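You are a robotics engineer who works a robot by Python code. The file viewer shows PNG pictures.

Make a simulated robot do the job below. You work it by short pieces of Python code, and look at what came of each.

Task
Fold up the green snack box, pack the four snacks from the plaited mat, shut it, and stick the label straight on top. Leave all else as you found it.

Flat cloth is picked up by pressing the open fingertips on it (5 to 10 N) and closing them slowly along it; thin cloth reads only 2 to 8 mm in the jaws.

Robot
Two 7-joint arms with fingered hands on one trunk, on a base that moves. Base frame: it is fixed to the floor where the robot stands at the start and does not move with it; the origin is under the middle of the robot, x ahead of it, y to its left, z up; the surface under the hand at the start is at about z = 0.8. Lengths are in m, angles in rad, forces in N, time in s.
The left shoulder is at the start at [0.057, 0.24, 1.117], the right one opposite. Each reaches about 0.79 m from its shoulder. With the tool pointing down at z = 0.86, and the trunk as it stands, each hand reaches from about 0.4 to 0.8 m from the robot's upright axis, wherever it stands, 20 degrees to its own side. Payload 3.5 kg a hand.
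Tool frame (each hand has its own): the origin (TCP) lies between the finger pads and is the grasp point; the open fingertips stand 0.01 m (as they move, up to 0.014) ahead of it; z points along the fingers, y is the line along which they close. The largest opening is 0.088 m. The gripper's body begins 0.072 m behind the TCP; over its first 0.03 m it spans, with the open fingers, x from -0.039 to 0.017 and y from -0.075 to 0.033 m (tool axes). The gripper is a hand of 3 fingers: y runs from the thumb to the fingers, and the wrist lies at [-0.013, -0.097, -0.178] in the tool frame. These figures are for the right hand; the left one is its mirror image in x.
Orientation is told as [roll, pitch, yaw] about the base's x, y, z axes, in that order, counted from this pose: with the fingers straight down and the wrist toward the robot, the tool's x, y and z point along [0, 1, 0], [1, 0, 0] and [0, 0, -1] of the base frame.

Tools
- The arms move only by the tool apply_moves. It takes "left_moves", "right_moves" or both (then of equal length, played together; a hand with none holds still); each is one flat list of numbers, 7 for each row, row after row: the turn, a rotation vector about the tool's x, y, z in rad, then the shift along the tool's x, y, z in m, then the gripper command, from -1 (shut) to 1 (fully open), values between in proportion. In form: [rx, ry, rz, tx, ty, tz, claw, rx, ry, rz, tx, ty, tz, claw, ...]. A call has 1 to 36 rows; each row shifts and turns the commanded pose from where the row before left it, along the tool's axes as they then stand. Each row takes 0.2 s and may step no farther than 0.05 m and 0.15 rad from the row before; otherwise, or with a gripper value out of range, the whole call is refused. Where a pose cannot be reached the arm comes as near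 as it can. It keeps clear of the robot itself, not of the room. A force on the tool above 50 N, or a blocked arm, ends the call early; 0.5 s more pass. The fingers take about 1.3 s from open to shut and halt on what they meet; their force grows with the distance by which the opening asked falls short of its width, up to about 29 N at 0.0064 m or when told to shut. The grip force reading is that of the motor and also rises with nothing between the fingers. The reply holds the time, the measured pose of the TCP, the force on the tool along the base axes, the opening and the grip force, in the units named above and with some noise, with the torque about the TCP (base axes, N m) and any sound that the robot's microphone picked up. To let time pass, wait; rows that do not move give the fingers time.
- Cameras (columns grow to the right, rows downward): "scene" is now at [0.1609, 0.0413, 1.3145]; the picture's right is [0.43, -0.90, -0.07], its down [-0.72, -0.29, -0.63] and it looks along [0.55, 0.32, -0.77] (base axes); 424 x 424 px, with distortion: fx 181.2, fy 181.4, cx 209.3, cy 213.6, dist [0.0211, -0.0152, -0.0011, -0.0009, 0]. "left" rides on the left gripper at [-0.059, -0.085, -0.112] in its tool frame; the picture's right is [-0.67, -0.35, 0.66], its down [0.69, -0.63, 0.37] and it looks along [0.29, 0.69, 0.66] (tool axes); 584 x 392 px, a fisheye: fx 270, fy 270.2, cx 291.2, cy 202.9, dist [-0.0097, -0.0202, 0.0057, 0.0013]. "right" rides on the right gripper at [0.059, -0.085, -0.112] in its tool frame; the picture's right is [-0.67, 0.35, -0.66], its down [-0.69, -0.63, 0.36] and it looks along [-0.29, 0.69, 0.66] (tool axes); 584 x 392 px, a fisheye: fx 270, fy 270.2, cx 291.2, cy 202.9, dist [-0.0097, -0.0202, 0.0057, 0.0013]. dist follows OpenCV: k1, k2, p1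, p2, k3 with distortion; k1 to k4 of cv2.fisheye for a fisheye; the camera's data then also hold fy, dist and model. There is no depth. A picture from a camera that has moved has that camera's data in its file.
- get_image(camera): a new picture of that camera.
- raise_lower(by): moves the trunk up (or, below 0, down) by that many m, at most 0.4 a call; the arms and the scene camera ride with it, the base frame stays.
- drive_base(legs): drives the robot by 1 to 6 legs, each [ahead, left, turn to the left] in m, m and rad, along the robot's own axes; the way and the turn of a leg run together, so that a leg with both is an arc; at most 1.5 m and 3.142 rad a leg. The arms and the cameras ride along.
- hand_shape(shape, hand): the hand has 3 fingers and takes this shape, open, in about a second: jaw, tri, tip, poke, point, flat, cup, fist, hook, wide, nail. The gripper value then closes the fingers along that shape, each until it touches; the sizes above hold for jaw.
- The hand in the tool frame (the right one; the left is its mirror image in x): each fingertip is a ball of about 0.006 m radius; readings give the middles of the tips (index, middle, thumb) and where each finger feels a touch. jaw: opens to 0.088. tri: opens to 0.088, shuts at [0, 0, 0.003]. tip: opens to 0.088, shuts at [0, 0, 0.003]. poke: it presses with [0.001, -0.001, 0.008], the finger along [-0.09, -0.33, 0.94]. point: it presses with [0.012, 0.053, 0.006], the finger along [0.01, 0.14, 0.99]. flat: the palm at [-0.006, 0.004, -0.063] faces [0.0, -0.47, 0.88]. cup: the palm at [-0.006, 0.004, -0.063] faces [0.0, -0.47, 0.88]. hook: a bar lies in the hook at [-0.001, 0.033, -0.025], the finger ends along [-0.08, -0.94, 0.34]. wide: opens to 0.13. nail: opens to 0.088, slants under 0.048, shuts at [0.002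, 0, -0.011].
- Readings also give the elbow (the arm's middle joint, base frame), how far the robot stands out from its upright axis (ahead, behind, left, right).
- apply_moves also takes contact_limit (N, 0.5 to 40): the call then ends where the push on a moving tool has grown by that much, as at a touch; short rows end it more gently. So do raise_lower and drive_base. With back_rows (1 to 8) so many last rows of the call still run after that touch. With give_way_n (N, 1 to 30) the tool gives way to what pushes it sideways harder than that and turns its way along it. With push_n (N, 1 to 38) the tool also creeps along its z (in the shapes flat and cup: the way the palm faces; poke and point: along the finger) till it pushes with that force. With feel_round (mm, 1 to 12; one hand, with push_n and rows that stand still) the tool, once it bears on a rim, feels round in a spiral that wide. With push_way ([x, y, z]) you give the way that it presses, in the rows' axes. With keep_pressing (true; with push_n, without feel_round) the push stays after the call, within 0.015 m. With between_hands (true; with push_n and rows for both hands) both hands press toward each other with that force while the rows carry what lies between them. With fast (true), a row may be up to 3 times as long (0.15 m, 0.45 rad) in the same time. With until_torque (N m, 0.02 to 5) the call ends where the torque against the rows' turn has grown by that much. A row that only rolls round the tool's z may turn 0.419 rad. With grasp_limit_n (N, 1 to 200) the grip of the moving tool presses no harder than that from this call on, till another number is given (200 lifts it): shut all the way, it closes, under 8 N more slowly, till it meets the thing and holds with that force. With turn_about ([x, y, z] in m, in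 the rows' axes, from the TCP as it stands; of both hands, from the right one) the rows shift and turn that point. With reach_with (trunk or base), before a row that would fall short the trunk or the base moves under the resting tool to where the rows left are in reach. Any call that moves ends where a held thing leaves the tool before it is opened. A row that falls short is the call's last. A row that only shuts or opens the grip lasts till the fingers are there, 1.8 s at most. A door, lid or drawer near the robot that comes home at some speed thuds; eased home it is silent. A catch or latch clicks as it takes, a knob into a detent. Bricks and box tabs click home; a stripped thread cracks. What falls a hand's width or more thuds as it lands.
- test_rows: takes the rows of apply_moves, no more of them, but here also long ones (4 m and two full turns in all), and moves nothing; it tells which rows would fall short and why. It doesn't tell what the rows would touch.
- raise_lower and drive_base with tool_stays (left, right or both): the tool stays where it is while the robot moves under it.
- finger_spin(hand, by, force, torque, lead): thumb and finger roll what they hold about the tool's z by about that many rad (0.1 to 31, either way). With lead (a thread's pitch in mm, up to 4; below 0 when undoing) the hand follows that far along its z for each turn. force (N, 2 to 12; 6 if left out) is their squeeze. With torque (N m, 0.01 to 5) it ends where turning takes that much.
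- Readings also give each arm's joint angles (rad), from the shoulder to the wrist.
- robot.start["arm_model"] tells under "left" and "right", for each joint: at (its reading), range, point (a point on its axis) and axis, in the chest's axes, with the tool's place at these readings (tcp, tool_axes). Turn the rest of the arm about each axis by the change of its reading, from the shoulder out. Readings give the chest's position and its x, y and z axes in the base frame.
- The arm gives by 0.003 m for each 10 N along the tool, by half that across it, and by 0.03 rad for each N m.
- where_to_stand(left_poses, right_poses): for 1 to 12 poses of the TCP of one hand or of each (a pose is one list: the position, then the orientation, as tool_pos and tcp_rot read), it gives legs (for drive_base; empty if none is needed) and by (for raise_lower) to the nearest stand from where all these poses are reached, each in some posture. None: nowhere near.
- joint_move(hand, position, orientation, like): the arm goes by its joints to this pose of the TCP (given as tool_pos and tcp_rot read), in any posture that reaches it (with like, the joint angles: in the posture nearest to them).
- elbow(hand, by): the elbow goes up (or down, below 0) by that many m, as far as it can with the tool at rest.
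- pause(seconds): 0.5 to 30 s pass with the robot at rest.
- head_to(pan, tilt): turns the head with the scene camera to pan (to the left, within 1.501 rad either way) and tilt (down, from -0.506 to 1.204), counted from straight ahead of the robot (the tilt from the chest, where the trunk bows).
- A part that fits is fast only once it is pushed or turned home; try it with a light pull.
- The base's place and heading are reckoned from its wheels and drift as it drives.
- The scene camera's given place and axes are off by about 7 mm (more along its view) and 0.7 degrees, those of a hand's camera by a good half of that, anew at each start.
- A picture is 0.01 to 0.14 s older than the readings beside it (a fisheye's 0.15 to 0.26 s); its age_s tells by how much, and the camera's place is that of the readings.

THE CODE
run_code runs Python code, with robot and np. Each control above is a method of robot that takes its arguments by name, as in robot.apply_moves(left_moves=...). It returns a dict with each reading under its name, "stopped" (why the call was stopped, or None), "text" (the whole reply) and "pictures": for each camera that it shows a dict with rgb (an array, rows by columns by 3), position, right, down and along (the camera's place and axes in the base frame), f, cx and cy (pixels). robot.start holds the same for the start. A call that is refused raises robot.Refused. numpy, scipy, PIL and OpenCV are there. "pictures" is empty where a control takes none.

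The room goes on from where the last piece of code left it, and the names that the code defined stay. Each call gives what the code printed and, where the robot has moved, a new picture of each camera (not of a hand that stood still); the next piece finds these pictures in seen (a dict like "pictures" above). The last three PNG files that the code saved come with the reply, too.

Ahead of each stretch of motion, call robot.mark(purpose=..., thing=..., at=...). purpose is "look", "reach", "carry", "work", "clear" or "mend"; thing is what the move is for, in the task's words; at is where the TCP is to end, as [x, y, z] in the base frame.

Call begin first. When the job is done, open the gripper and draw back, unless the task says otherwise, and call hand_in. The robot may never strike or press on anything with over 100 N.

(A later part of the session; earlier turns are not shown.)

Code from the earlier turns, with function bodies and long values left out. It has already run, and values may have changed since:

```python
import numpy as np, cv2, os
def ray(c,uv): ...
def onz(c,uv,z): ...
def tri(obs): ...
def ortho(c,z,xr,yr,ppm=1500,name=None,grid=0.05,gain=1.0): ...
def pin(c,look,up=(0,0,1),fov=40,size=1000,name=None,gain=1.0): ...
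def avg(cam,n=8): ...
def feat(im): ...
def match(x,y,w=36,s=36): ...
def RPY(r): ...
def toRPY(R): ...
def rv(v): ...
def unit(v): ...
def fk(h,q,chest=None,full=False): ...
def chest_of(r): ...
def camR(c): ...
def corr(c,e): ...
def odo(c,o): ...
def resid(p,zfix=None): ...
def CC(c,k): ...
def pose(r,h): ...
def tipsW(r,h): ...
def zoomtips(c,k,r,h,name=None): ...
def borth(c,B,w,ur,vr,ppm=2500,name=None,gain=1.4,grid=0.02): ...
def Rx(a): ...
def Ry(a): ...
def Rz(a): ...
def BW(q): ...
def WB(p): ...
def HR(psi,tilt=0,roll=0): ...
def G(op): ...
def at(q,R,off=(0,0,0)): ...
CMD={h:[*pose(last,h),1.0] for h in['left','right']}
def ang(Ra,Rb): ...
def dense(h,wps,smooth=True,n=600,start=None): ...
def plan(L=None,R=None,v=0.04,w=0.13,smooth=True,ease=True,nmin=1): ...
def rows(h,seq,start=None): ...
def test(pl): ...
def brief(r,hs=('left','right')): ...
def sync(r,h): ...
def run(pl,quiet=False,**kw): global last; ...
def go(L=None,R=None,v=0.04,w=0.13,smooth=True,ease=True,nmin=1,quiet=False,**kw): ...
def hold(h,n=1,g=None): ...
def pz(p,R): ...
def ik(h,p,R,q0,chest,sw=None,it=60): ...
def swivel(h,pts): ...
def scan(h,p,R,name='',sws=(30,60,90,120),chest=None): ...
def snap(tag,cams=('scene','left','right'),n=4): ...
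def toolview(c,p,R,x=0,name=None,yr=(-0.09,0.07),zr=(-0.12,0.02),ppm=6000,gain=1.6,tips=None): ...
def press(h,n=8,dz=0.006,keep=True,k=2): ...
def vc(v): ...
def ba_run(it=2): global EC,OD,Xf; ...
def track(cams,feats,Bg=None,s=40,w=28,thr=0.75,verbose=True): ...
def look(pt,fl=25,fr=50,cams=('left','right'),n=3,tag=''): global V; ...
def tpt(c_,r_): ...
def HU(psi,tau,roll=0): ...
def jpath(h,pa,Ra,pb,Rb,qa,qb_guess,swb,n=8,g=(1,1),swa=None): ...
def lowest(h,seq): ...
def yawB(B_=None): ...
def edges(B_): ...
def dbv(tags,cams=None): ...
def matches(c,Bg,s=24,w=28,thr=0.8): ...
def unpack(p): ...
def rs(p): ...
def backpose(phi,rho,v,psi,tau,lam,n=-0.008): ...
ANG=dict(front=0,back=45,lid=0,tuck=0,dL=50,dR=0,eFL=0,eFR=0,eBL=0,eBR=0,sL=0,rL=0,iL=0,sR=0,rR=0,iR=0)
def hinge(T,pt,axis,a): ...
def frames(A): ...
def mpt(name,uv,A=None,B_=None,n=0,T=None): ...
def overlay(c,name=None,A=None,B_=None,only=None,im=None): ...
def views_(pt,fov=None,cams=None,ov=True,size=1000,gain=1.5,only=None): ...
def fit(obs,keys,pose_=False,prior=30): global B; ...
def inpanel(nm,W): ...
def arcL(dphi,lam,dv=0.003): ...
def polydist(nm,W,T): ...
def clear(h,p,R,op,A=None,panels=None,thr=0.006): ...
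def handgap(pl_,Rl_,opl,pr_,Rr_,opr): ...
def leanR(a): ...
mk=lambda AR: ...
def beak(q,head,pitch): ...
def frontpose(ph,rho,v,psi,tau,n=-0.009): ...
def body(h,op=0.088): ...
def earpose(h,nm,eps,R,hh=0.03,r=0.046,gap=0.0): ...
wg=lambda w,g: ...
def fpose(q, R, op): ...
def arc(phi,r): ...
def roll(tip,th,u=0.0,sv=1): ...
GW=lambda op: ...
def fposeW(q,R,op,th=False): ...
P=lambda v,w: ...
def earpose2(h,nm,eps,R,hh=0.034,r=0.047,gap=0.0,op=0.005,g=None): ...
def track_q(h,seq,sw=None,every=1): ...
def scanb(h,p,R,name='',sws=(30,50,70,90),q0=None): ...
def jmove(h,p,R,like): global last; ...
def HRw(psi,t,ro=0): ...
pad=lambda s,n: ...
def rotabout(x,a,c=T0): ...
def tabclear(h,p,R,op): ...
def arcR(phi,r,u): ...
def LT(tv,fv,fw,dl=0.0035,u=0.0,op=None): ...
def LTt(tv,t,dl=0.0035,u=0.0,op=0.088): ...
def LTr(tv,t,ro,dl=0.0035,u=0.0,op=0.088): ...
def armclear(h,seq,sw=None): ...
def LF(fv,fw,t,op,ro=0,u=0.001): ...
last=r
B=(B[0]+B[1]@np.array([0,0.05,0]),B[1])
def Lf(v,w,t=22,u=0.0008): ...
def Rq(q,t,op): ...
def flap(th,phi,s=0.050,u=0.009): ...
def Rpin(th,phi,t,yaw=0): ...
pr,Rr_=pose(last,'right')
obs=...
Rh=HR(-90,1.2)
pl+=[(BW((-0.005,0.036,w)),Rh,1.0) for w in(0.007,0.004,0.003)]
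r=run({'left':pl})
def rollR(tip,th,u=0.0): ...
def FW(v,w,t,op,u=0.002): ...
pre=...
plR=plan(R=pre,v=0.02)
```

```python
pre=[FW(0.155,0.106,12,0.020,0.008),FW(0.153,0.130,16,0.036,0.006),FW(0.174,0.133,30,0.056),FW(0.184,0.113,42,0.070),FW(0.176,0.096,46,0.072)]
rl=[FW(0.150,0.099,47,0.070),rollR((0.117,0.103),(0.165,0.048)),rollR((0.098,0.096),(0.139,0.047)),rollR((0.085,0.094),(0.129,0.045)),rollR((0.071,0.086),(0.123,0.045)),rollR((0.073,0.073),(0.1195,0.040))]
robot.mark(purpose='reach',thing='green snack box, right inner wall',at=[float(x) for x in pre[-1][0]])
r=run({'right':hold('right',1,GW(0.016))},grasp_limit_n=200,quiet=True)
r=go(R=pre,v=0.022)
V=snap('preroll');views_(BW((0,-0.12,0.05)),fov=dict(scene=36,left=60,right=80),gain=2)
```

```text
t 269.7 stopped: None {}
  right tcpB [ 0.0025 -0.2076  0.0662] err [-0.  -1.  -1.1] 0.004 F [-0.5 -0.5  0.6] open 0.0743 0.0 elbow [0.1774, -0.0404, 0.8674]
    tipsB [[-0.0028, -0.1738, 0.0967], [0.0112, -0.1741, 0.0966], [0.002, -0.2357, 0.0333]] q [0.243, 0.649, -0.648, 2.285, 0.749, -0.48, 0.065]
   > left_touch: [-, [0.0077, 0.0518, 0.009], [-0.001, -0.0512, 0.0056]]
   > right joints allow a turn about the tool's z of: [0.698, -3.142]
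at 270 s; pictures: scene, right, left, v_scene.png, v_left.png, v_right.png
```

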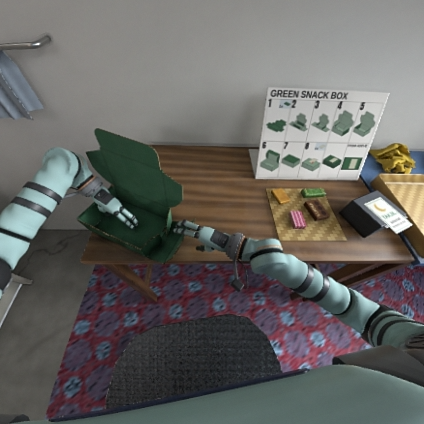

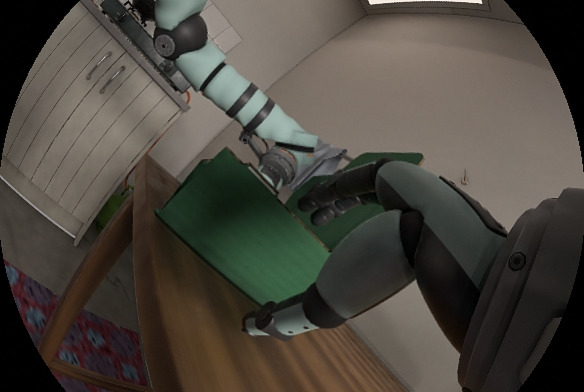

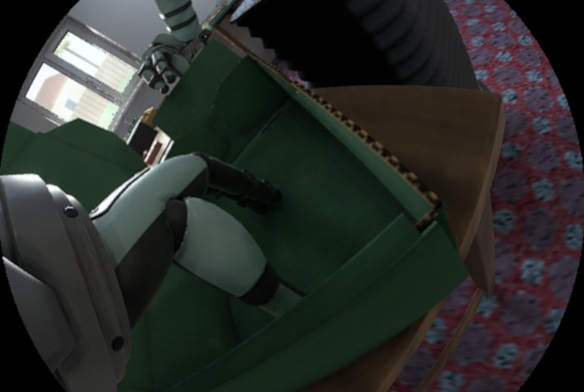

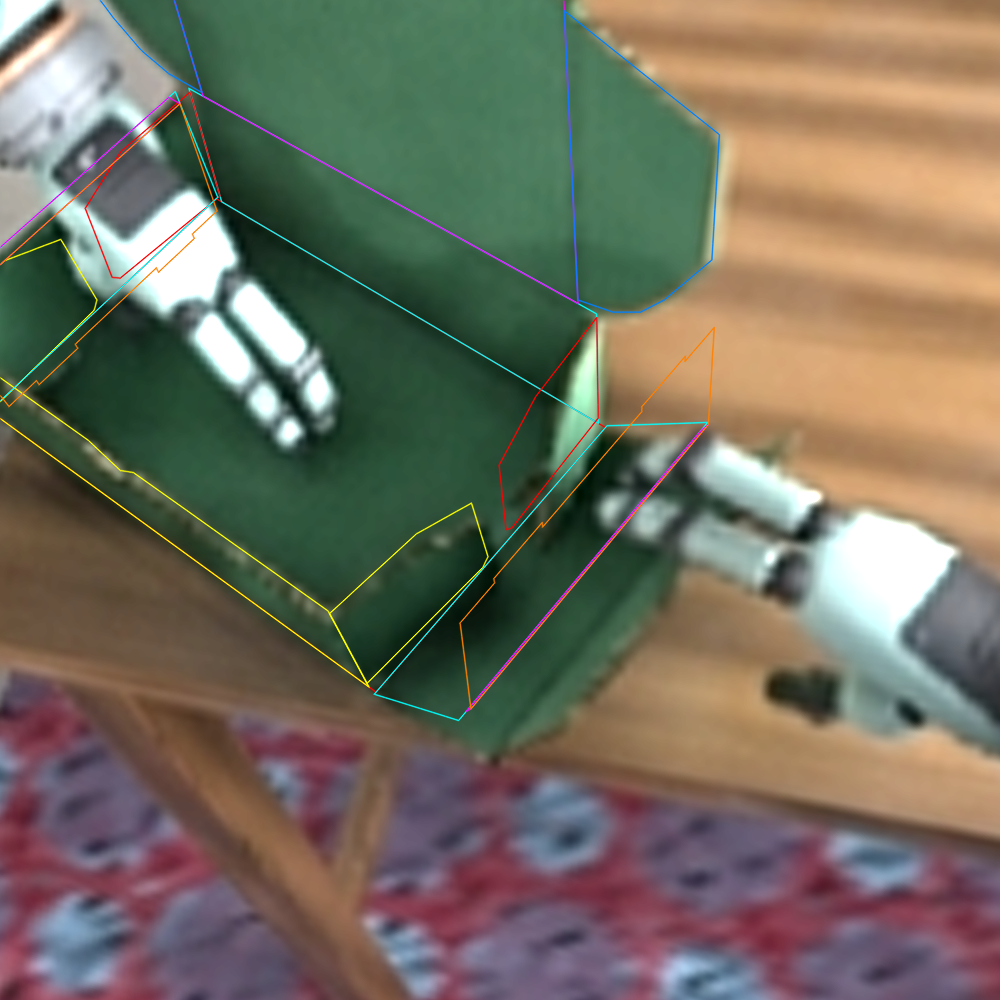

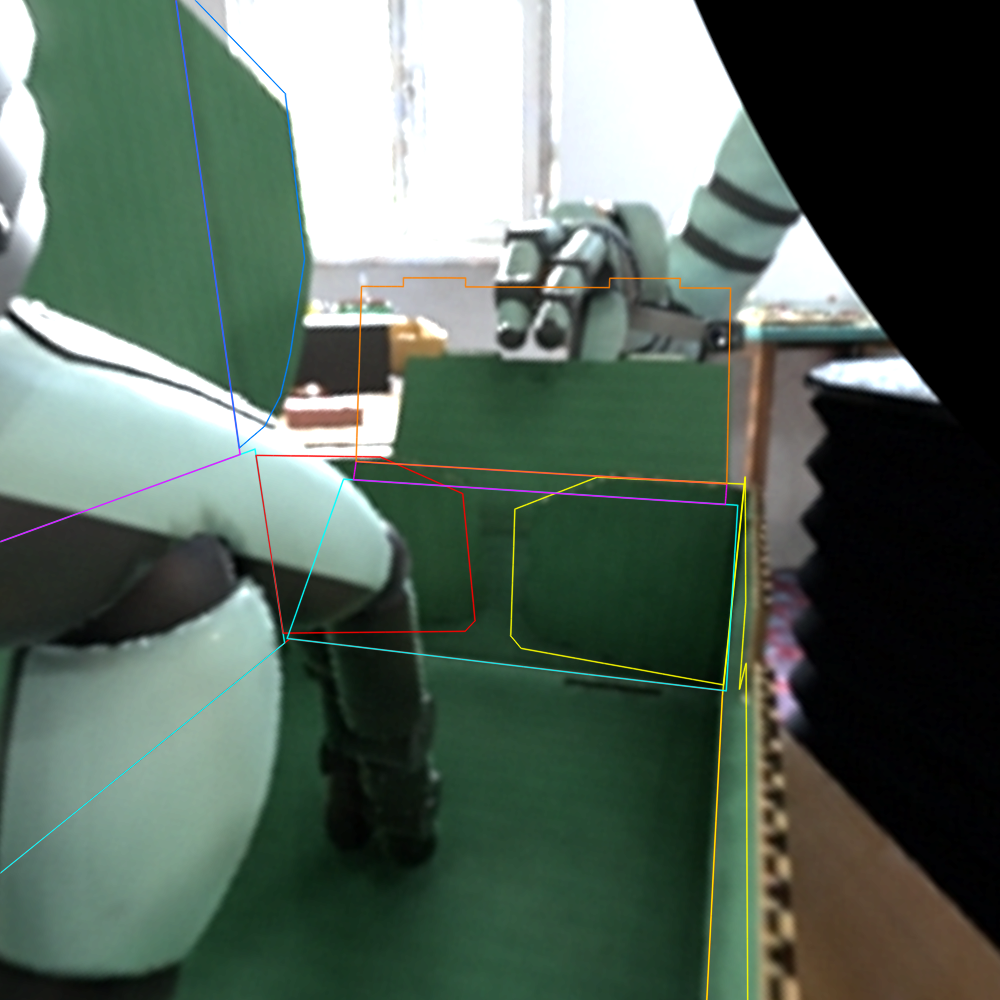

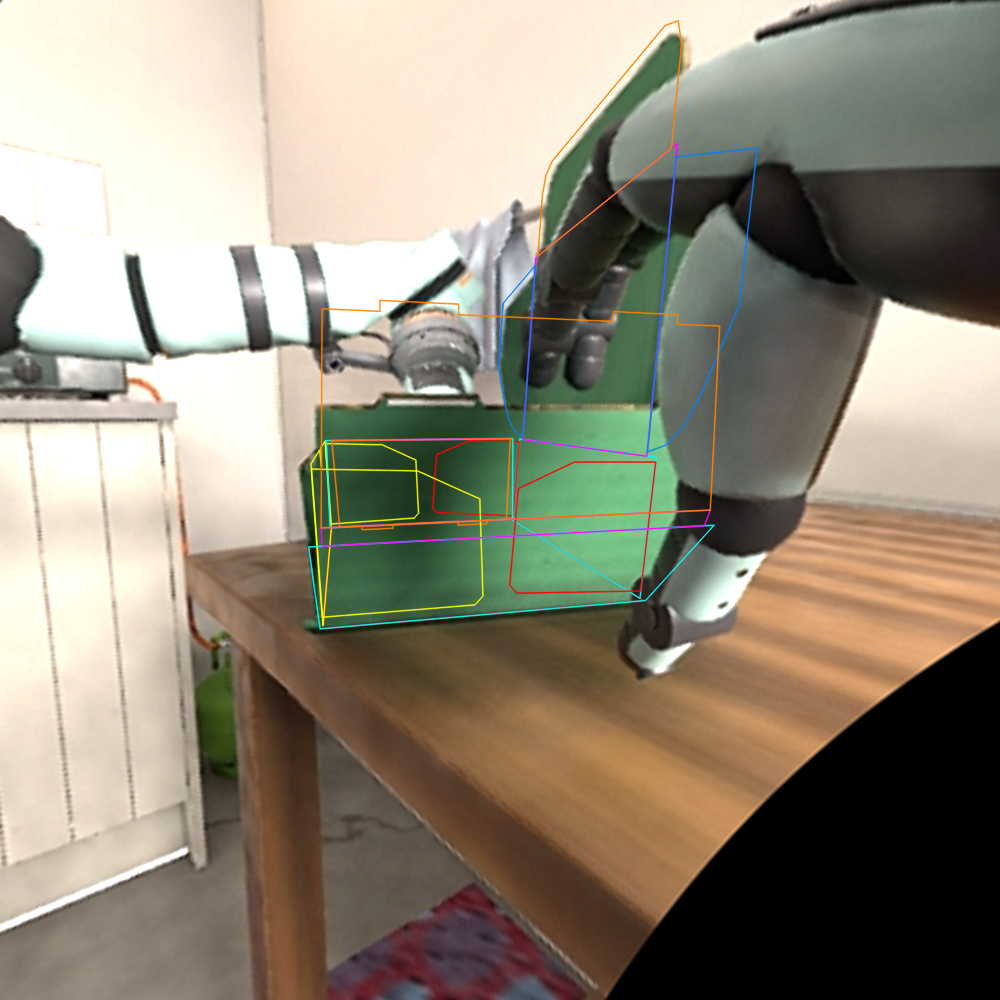

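```python
obs=[('left','iR',(-0.064,-0.2455),(727,365)),('left','iR',(0.064,-0.2455),(407,359)),('left','base',(-0.022,-0.103),(566,681)),('left','base',(-0.051,-0.103),(660,692)),
('right','iR',(-0.064,-0.2455),(315,408)),('right','iR',(-0.048,-0.2485),(381,396)),('right','iR',(-0.025,-0.2485),(476,396)),('scene','sR',(-0.071,-0.175),(492,760)),('scene','front',(-0.135,-0.1065),(331,612))]
ANG.update(sR=25,rR=22,iR=22,front=87)
fit(obs,['sR','iR'],pose_=True)
print(np.round(WB(mpt('iR',[(0,-0.182),(0,-0.2455)])),4))
views_(BW((0,-0.15,0.04)),fov=dict(scene=26,left=45,right=60),gain=2.5,only=['sR','rR','iR'])
```

```text
{'sR': np.float64(20.7), 'iR': np.float64(21.7)} [0.5463 0.536  0.802 ] -32.49 res mm [1.6 1.4 2.1 0.9 0.2 1.1 1.7 2.3 3.2]
[[ 0.     -0.1759  0.0277]
 [-0.     -0.2034  0.085 ]]
at 270 s; pictures: v_scene.png, v_left.png, v_right.png
```

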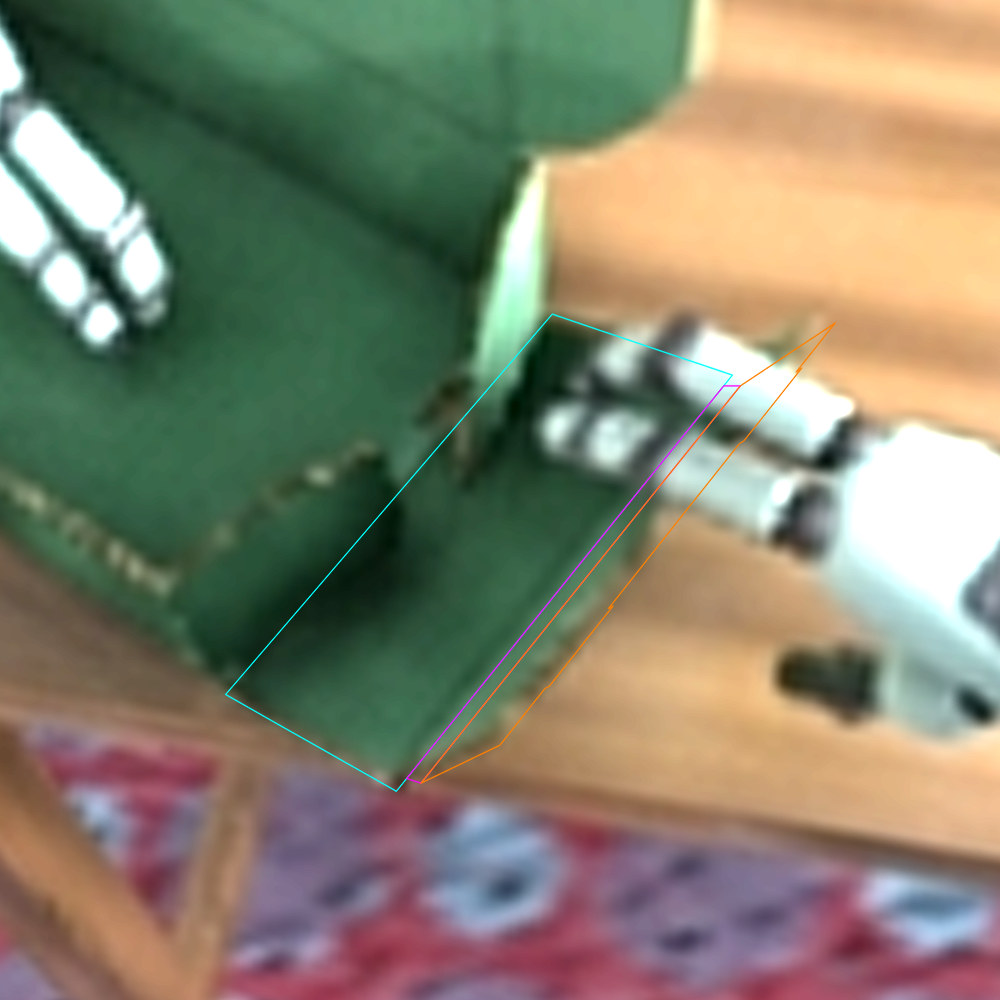

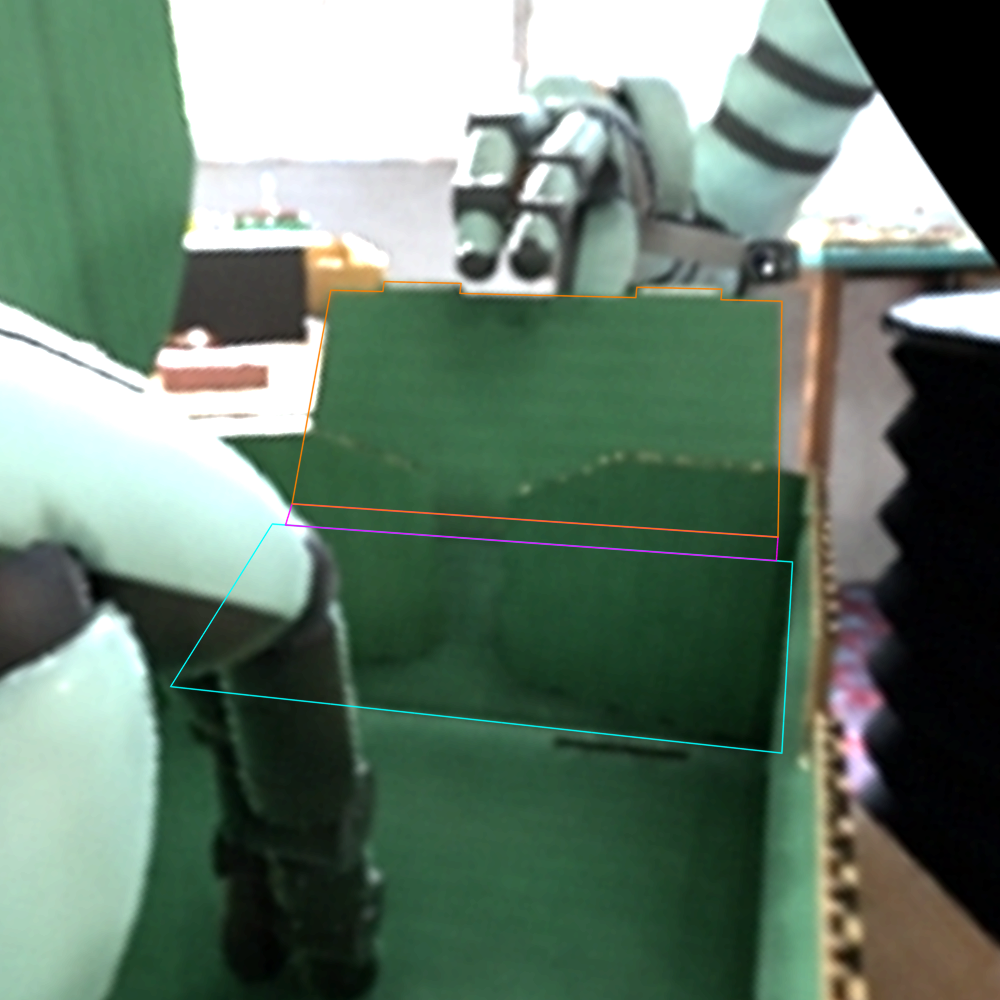

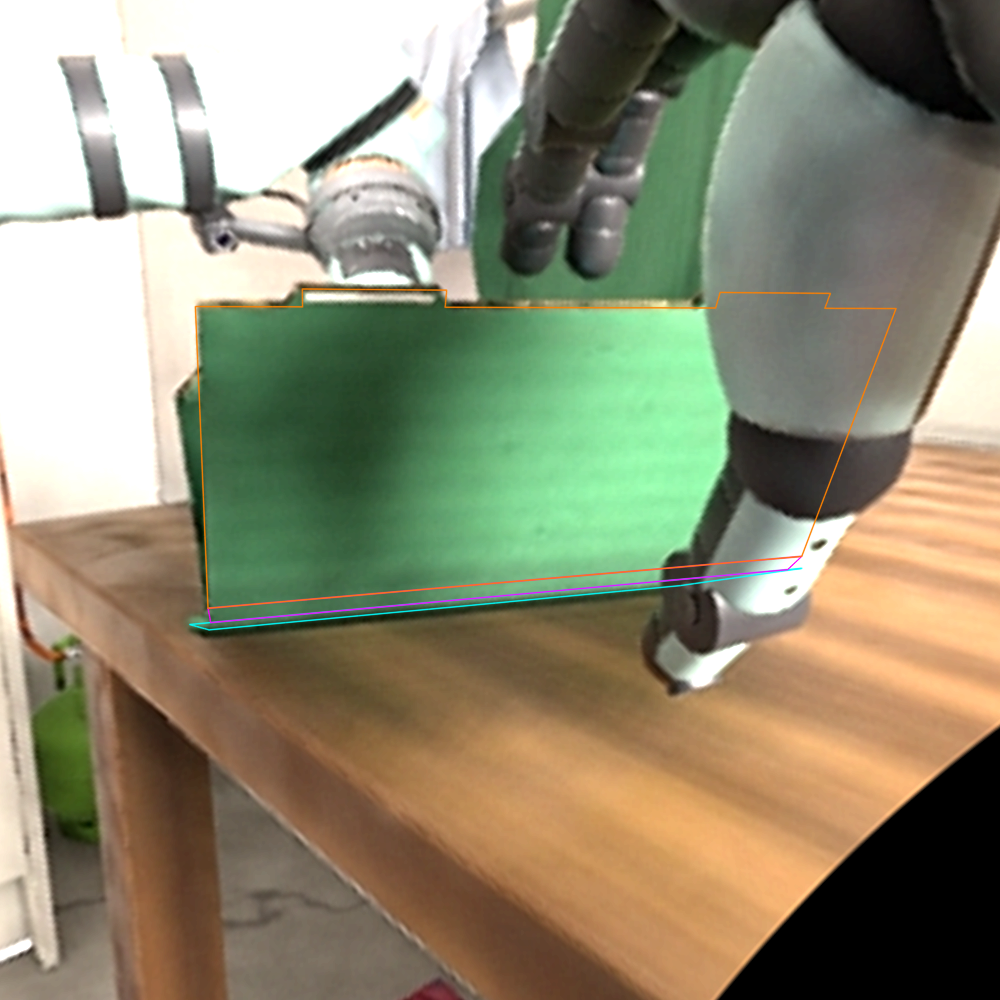

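```python
ANG.update(sR=20.7,rR=22,iR=21.7,eFR=77,eBR=76)
sh=np.array([0.008,-0.065,0]);B_old=B
pL,RL_,_=CMD['left']
robot.mark(purpose='mend',thing='green snack box (slide it in from the edge)',at=[float(x) for x in pL+sh])
B=(B[0]+sh,B[1])
Lp=[(pL+[0,0,0.002],RL_,1.0)];s0=list(CMD['left']);CMD['left']=list(Lp[0])
Lp+=plan(L=[(pL+sh+[0,0,0.002],RL_,1.0)],v=0.013)['left'];CMD['left']=s0
pR,RR_,gR=CMD['right']
Rr=plan(R=[(BW((0.002,-0.203,0.074)),HR(90,30),GW(0.04))],v=0.012,w=0.06)['right']
Rr=hold('right',1)+Rr;n=max(len(Lp),len(Rr));print(len(Lp),len(Rr))
r=run({'left':pad(Lp,n+2),'right':pad(Rr,n+2)})
V=snap('slid');views_(BW((0,-0.1,0.04)),fov=dict(scene=40,left=60,right=80),gain=2)
```

```text
9 9
t 272.4 stopped: None {}
  left tcpB [-0.0041  0.0366  0.0083] err [ 1.2 -0.3  3.3] 0.003 F [-1.2  3.6 12.8] open 0.0807 0.0 elbow [0.3737, 0.7003, 0.956]
    tipsB [[-0.0079, -0.0111, 0.0059], [0.0063, -0.0159, 0.0064], [-0.0056, 0.0852, 0.0063]] q [0.981, 0.541, -0.501, 1.229, 2.253, -2.169, -0.754]
  right tcpB [ 0.0037 -0.2035  0.0734] err [ 1.2 -1.3 -0.6] 0.006 F [-0.2  0.2  0.1] open 0.0394 0.1 elbow [0.2095, -0.091, 0.9128]
    tipsB [[-0.0012, -0.18, 0.0833], [0.012, -0.18, 0.0847], [0.0038, -0.2257, 0.0581]] q [0.347, 0.869, -0.538, 2.386, 0.991, -0.81, 0.3]
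   > left_mean force: [0.66, 4.26, 13.11]
   > left_touch: [-, [0.0083, 0.0556, 0.0088], [-0.0035, -0.0516, 0.0063]]
   > right_mean force: [-0.07, 0.2, -0.15]
   > left joints allow a turn about the tool's z of: [3.142, -3.316]
   > right joints allow a turn about the tool's z of: [1.047, -4.712]
at 274 s; pictures: scene, right, left, v_scene.png, v_left.png, v_right.png
```

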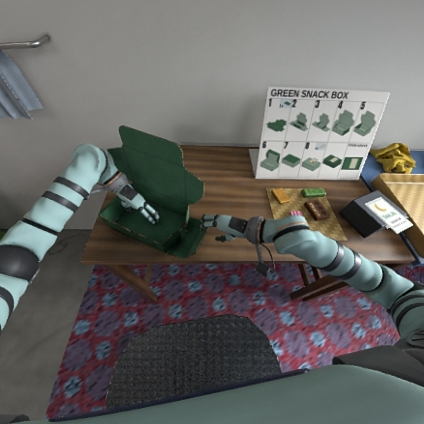

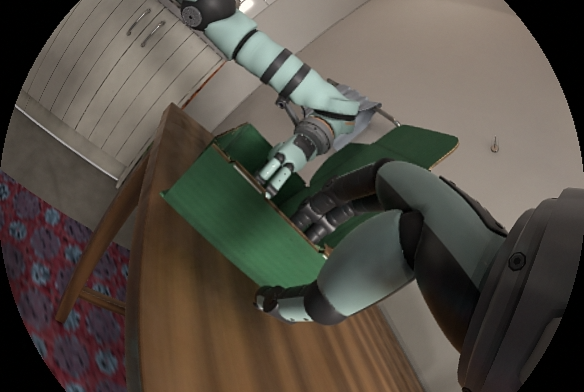

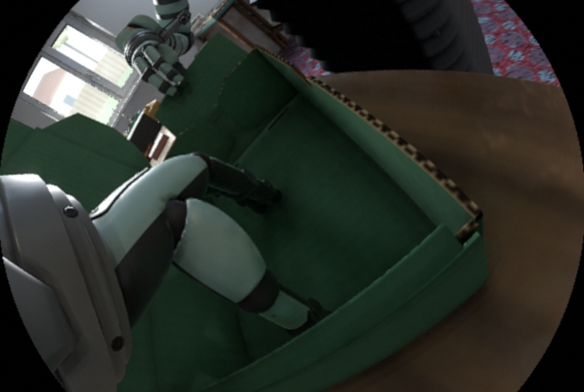

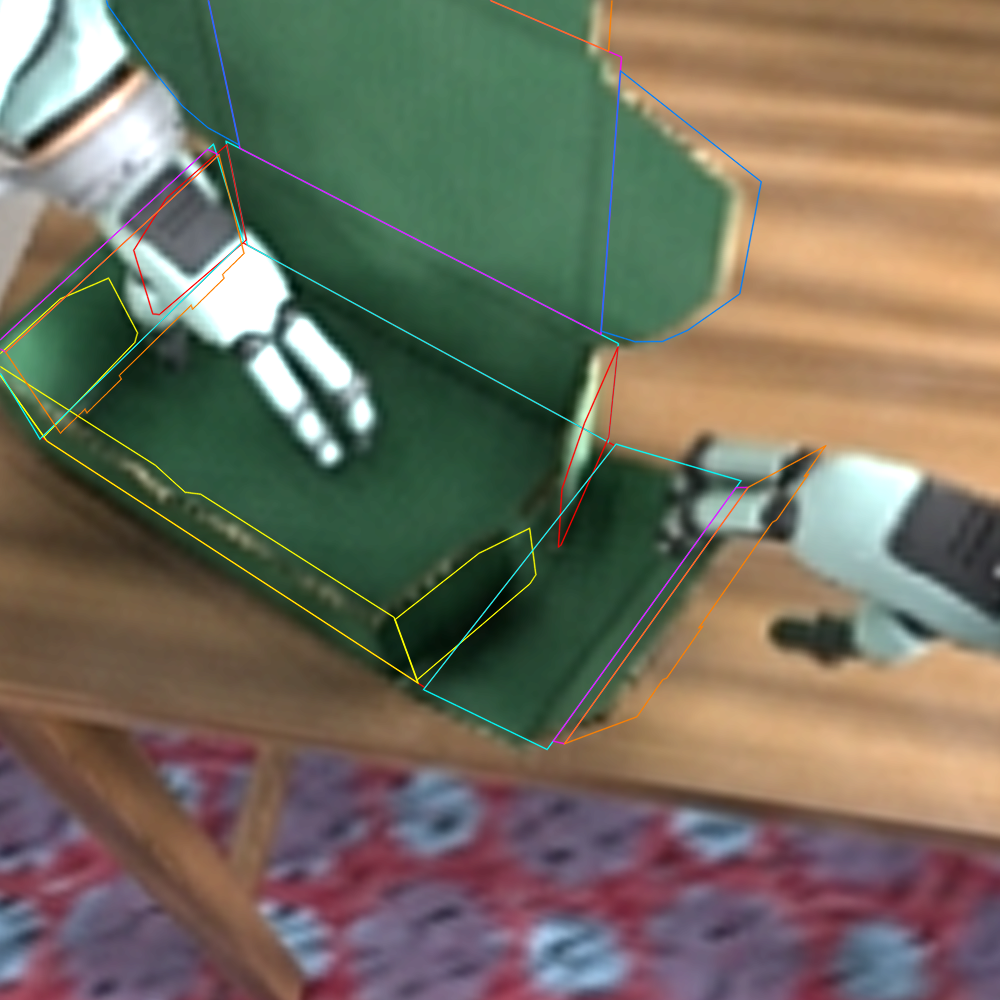

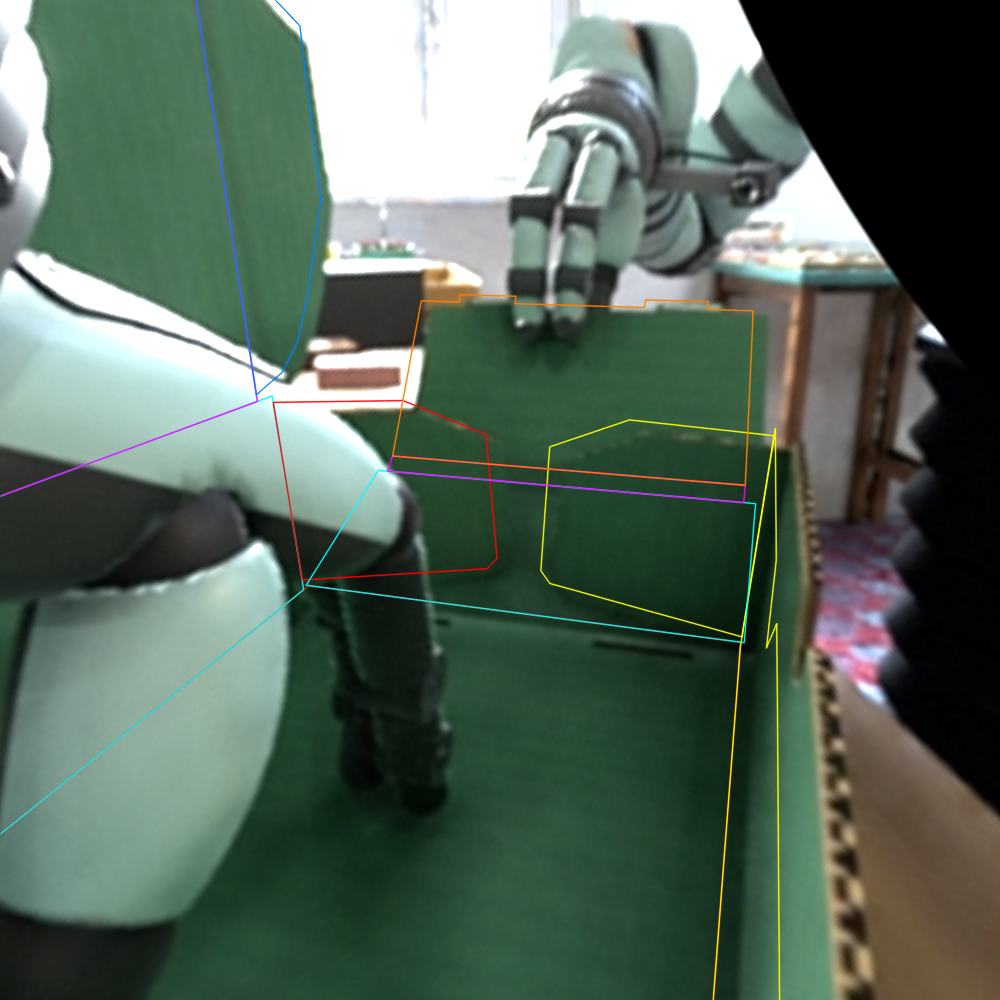

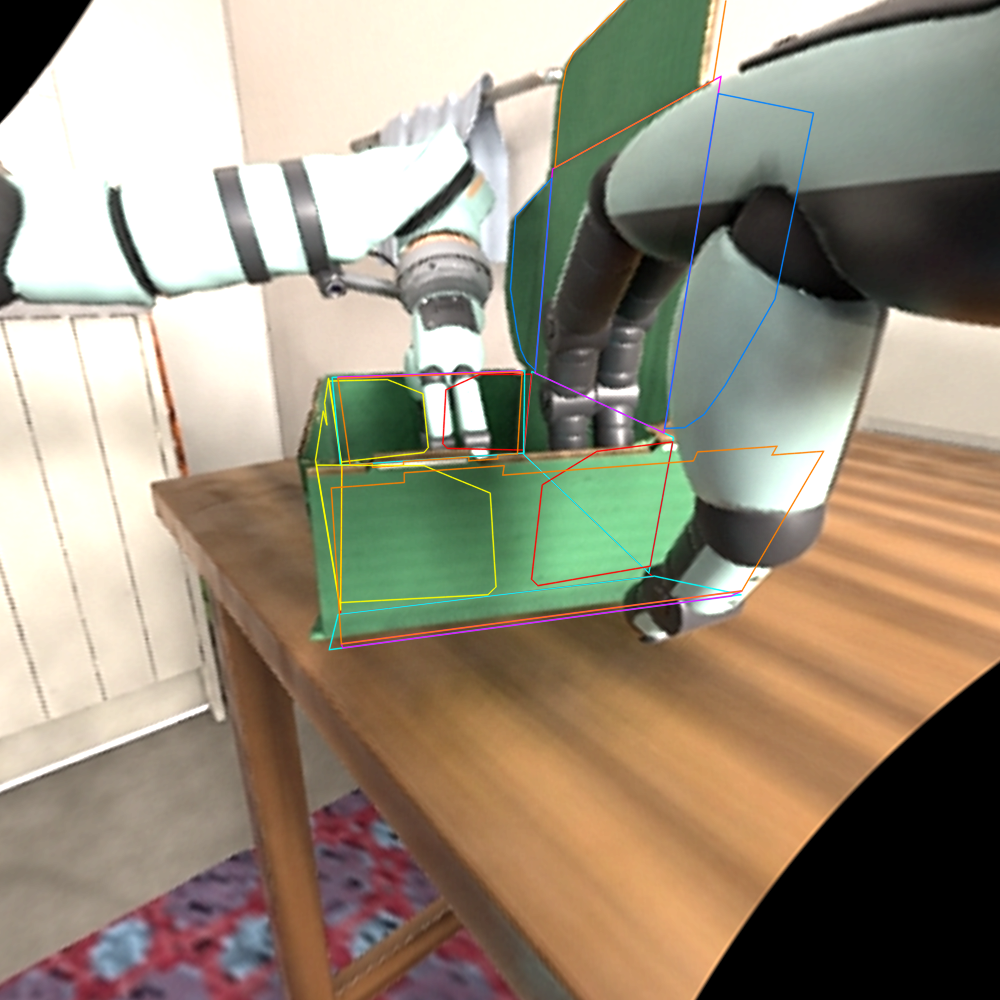

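```python
obs=[('left','iR',(-0.064,-0.2455),(767,315)),('left','iR',(0.064,-0.2455),(427,307)),('left','base',(-0.022,-0.103),(595,645)),('left','base',(-0.051,-0.103),(692,657)),('left','front',(-0.135,-0.1065),(795,447)),
('right','iR',(-0.064,-0.2455),(309,466)),('right','iR',(-0.048,-0.2485),(374,462)),('right','iR',(-0.025,-0.2485),(468,456)),('right','sR',(-0.071,-0.175),(311,638)),('scene','sR',(-0.071,-0.175),(522,746)),('scene','front',(-0.135,-0.1065),(378,622)),('scene','back',(0.135,-0.1065),(600,347))]
fit(obs,['sR','iR'],pose_=True);edges(B);brief(last)
print(np.round(WB(mpt('iR',[(0,-0.182),(0,-0.225),(0,-0.2455)])),4))
def Lo(v,w,t=11,u=0.0008,op=0.088):
    R=HR(-90,t);return (at((u,v,w),R,(0.002,op/2+0.006,0.0025)),R,G(op))
qP=WB(mpt('iR',(0.002,-0.226)));RP=HR(90,26)
Lpath=[(CMD['left'][0]+[0,0,0.016],CMD['left'][1],1.0),Lo(-0.05,0.060,9),Lo(-0.10,0.074,12),Lo(-0.134,0.066,12),Lo(-0.138,0.036,12)]
pl=plan(L=Lpath,v=0.028)
for p,R,g in pl['left']: print(np.round(WB(p),3),clear('left',p,R,0.088,thr=0.004),handgap(p,R,0.088,BW(qP),RP,0.004))
test(pl)
```

```text
{'sR': np.float64(20.7), 'iR': np.float64(23.1)} [0.5533 0.4792 0.802 ] -32.62 res mm [1.6 2.5 2.4 0.9 3.2 2.5 0.5 1.2 0.7 2.1 3.1 1.2]
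left edge v at u=-.07,.07,.175,.22: [np.float64(0.157), np.float64(0.224), np.float64(0.275), np.float64(0.296)]  front edge u at v=.11,.06,0,-.11: [np.float64(-0.199), np.float64(-0.176), np.float64(-0.147), np.float64(-0.096)]
t 272.4 stopped: None {}
  left tcpB [0.0011 0.0302 0.0083] err [ 1.2 -0.3  3.3] 0.003 F [-1.2  3.6 12.8] open 0.0807 0.0 elbow [0.3737, 0.7003, 0.956]
    tipsB [[-0.0026, -0.0175, 0.0059], [0.0116, -0.0223, 0.0064], [-0.0006, 0.0788, 0.0063]] q [0.981, 0.541, -0.501, 1.229, 2.253, -2.169, -0.754]
  right tcpB [ 0.0094 -0.2099  0.0734] err [ 1.2 -1.3 -0.6] 0.006 F [-0.2  0.2  0.1] open 0.0394 0.1 elbow [0.2095, -0.091, 0.9128]
    tipsB [[0.0045, -0.1864, 0.0833], [0.0177, -0.1864, 0.0847], [0.0096, -0.2321, 0.0581]] q [0.347, 0.869, -0.538, 2.386, 0.991, -0.81, 0.3]
   > left_mean force: [0.66, 4.26, 13.11]
   > left_touch: [-, [0.0083, 0.0556, 0.0088], [-0.0035, -0.0516, 0.0063]]
   > right_mean force: [-0.07, 0.2, -0.15]
   > left joints allow a turn about the tool's z of: [3.142, -3.316]
   > right joints allow a turn about the tool's z of: [1.047, -4.712]
[[-0.     -0.1759  0.0277]
 [ 0.     -0.1935  0.067 ]
 [ 0.     -0.2019  0.0857]]
[-0.     0.03   0.015] [] mPIP-mDIP 141
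[-0.     0.022  0.038] [] mPIP-mDIP 131
[-0.001  0.002  0.053] [] mDIP-mDIP 112
[-0.001 -0.021  0.062] [] mDIP-mDIP 89
[-0.001 -0.046  0.066] [] mDIP-mDIP 64
[-0.001 -0.071  0.064] [] mDIP-mDIP 39
[-0.001 -0.087  0.048] [] mDIP-mDIP 27
[-0.001 -0.088  0.034] ['iDIP/eFR 1'] mPIP-mDIP 27
[-0.001 -0.089  0.028] ['iPIP/eFR 2', 'iDIP/eFR -1'] mPIP-mDIP 29
every row is in reach
left fingertips at the last pose, as now bent (base frame): [[0.474, 0.368, 0.836], [0.485, 0.359, 0.836], [0.531, 0.444, 0.817]]
at 276 s; pictures: scene
```

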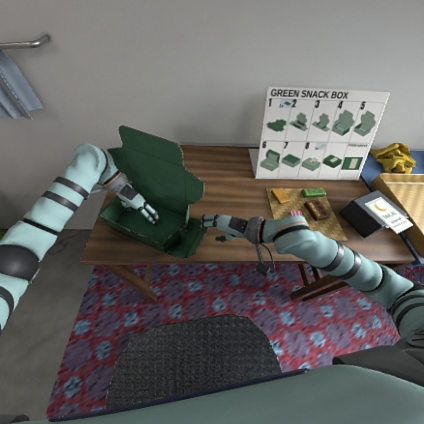

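```python
robot.mark(purpose='mend',thing='green snack box, right side flap',at=[float(x) for x in BW(qP)])
r=go(R=[(BW(qP),RP,GW(0.018))],v=0.012,quiet=True)
r=run({'right':hold('right',1,-1)},grasp_limit_n=6)
Lpath=[(CMD['left'][0]+[0,0,0.016],CMD['left'][1],1.0),Lo(-0.05,0.062,13,op=0.075),Lo(-0.10,0.076,18,op=0.058),Lf(-0.138,0.068,20),Lf(-0.142,0.0375,20)]
robot.mark(purpose='mend',thing='green snack box, right ears',at=[float(x) for x in Lpath[-1][0]])
r=go(L=Lpath,v=0.028)
V=snap('hook2');views_(BW((0,-0.12,0.03)),fov=dict(scene=32,left=60,right=70),gain=2)
```

```text
t 278.1 stopped: None {}
  right tcpB [ 0.0029 -0.1959  0.0674] err [-0.2 -2.1 -0.5] 0.007 F [0.  0.4 1. ] open 0.001 6.2 elbow [0.2323, -0.0705, 0.9083]
    tipsB [[-0.0021, -0.1897, 0.0676], [0.0126, -0.1898, 0.0668], [0.0029, -0.202, 0.0624]] q [0.424, 0.801, -0.586, 2.37, 0.97, -0.97, 0.415]
   > left_mean force: [-0.45, -1.21, 13.71]
   > left_touch: [-, [0.0085, 0.053, 0.0095], [-0.0029, -0.0533, 0.0069]]
   > right_mean force: [0.05, -0.08, 0.14]
   > right_touch: [[0.0053, 0.0008, 0.0039], [-0.0088, 0.0016, 0.0037], [-0.0002, -0.0029, 0.0018]]
   > right joints allow a turn about the tool's z of: [1.396, -5.76]
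t 280.7 stopped: None {}
  left tcpB [-0.0019 -0.1119  0.0282] err [-0.9 -0.1 -0.8] 0.004 F [-0.7 -0.8  0. ] open 0.0502 0.0 elbow [0.3488, 0.6674, 0.9157]
    tipsB [[-0.0069, -0.1419, 0.0353], [0.0065, -0.1417, 0.0364], [-0.0015, -0.0841, 0.0145]] q [0.867, 0.386, -0.503, 1.421, 2.327, -1.998, -0.649]
   > right_touch: [[0.0052, 0.0009, 0.0036], [-0.0095, 0.0008, 0.0039], [0.0, -0.0029, 0.0028]]
   > left joints allow a turn about the tool's z of: [3.316, -2.618]
at 281 s; pictures: scene, right, left, v_scene.png, v_left.png, v_right.png
```

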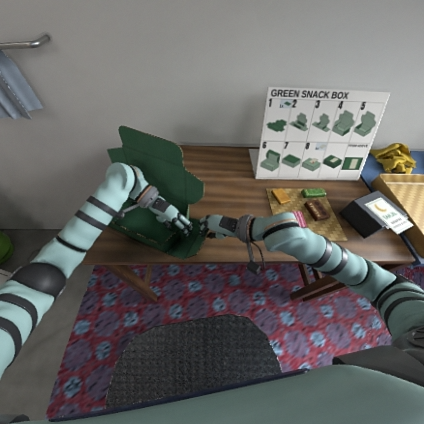

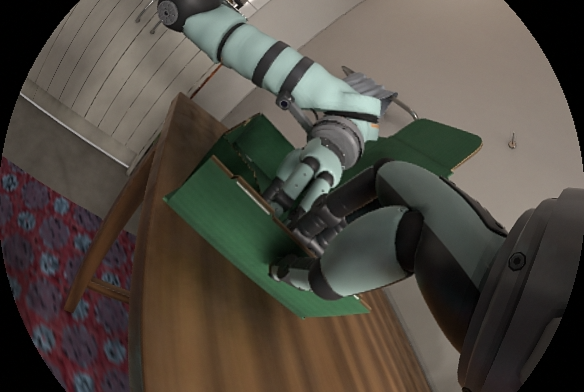

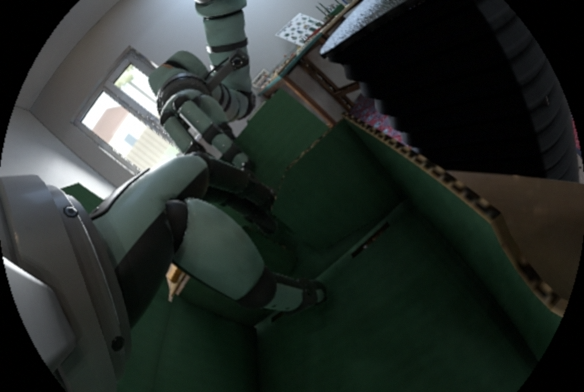

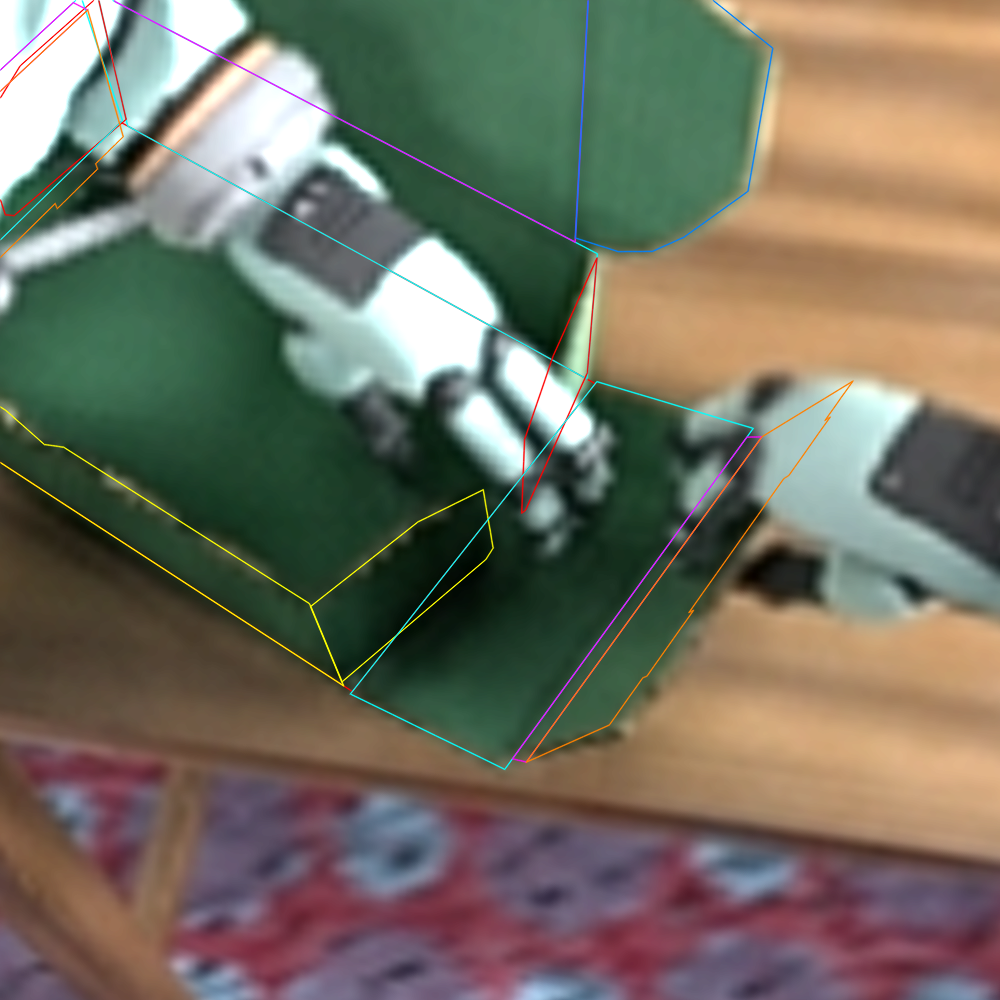

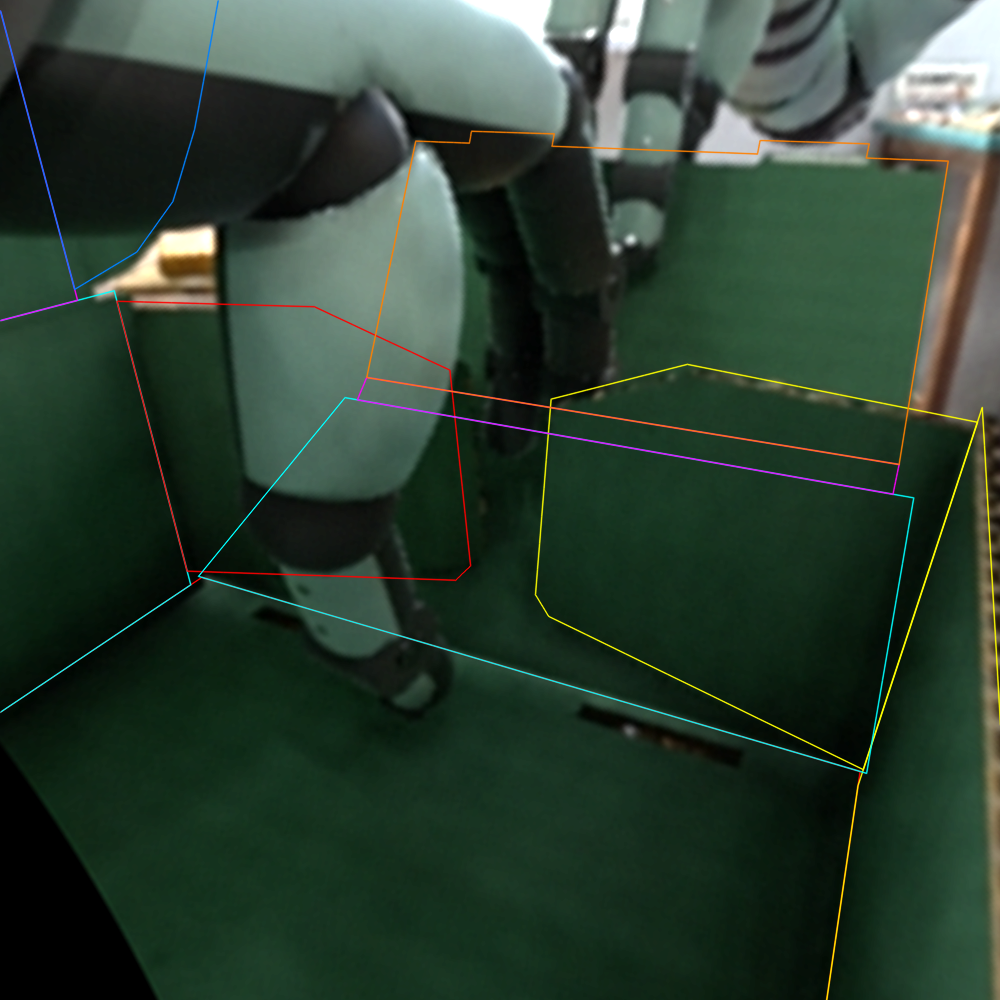

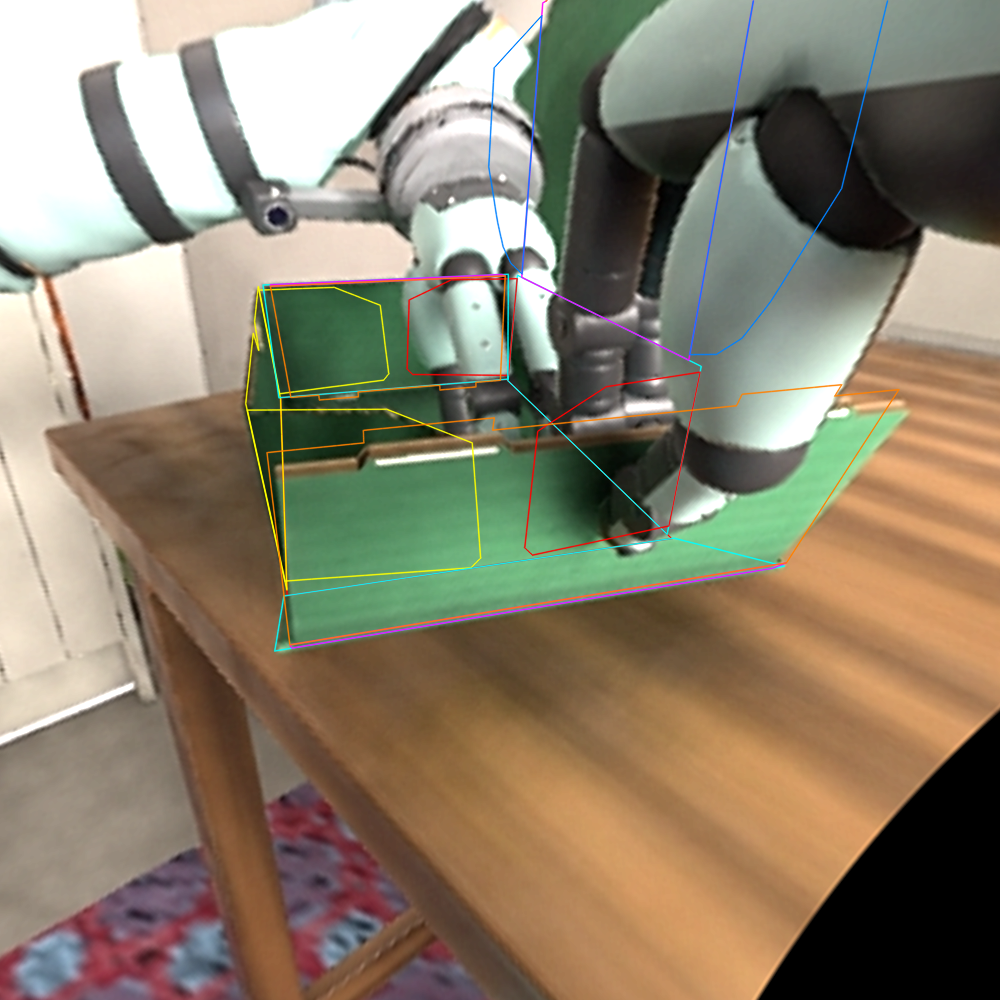

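```python
print(inpanel('iR',pose(last,'right')[0]))
S_=0.0445
def flap(th,phi,s=None,u=0.003):
    A=dict(ANG,sR=th,rR=phi/2,iR=phi/2)
    return A,WB(mpt('iR',(u,-0.182-(s or S_)),A=A,n=0.0))
Rr=plan(R=[Rpin(10,41,32),Rpin(1,37,36)],v=0.014)['right']
Lp=hold('left',2)+plan(L=[Lf(-0.101,0.0375,20)],v=0.010)['left']
n=max(len(Rr),len(Lp));print(len(Rr),len(Lp))
robot.mark(purpose='work',thing='green snack box, right ears',at=[float(x) for x in Lp[-1][0]])
r=run({'left':pad(Lp,n),'right':pad(Rr,n)})
ANG.update(sR=1,rR=18.5,iR=18.5,eFR=100,eBR=100)
V=snap('hook2b');views_(BW((0,-0.12,0.03)),fov=dict(scene=32,left=60,right=70),gain=2)
```

```text
[ 0.0032 -0.2264 -0.0017]
6 9
t 283.1 stopped: None {}
  left tcpB [-0.0025 -0.0696  0.0282] err [-0.7  1.4 -0.8] 0.004 F [ 0.4  0.  -0.7] open 0.0521 0.0 elbow [0.3568, 0.6849, 0.9262]
    tipsB [[-0.0082, -0.1004, 0.0357], [0.007, -0.1005, 0.0362], [-0.0026, -0.0412, 0.015]] q [0.897, 0.447, -0.487, 1.33, 2.417, -2.065, -0.703]
  right tcpB [ 0.0046 -0.2174  0.0297] err [ 1.  -1.4 -1.2] 0.003 F [-1.4  0.4  1.8] open 0.0004 5.6 elbow [0.1723, -0.0915, 0.909]
    tipsB [[-0.0005, -0.2113, 0.0309], [0.0137, -0.2119, 0.0296], [0.0045, -0.2225, 0.0244]] q [0.216, 0.869, -0.609, 2.285, 0.895, -0.476, 0.049]
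   > left_touch: [-, [0.01, 0.0273, 0.0021], -]
   > right_touch: [[0.0051, 0.0016, 0.0044], [-0.0084, 0.0022, 0.0055], [-0.0005, -0.0034, 0.0001]]
   > left joints allow a turn about the tool's z of: [0.873, -2.793]
   > right joints allow a turn about the tool's z of: [1.047, -0.349]
at 283 s; pictures: scene, right, left, v_scene.png, v_left.png, v_right.png
```

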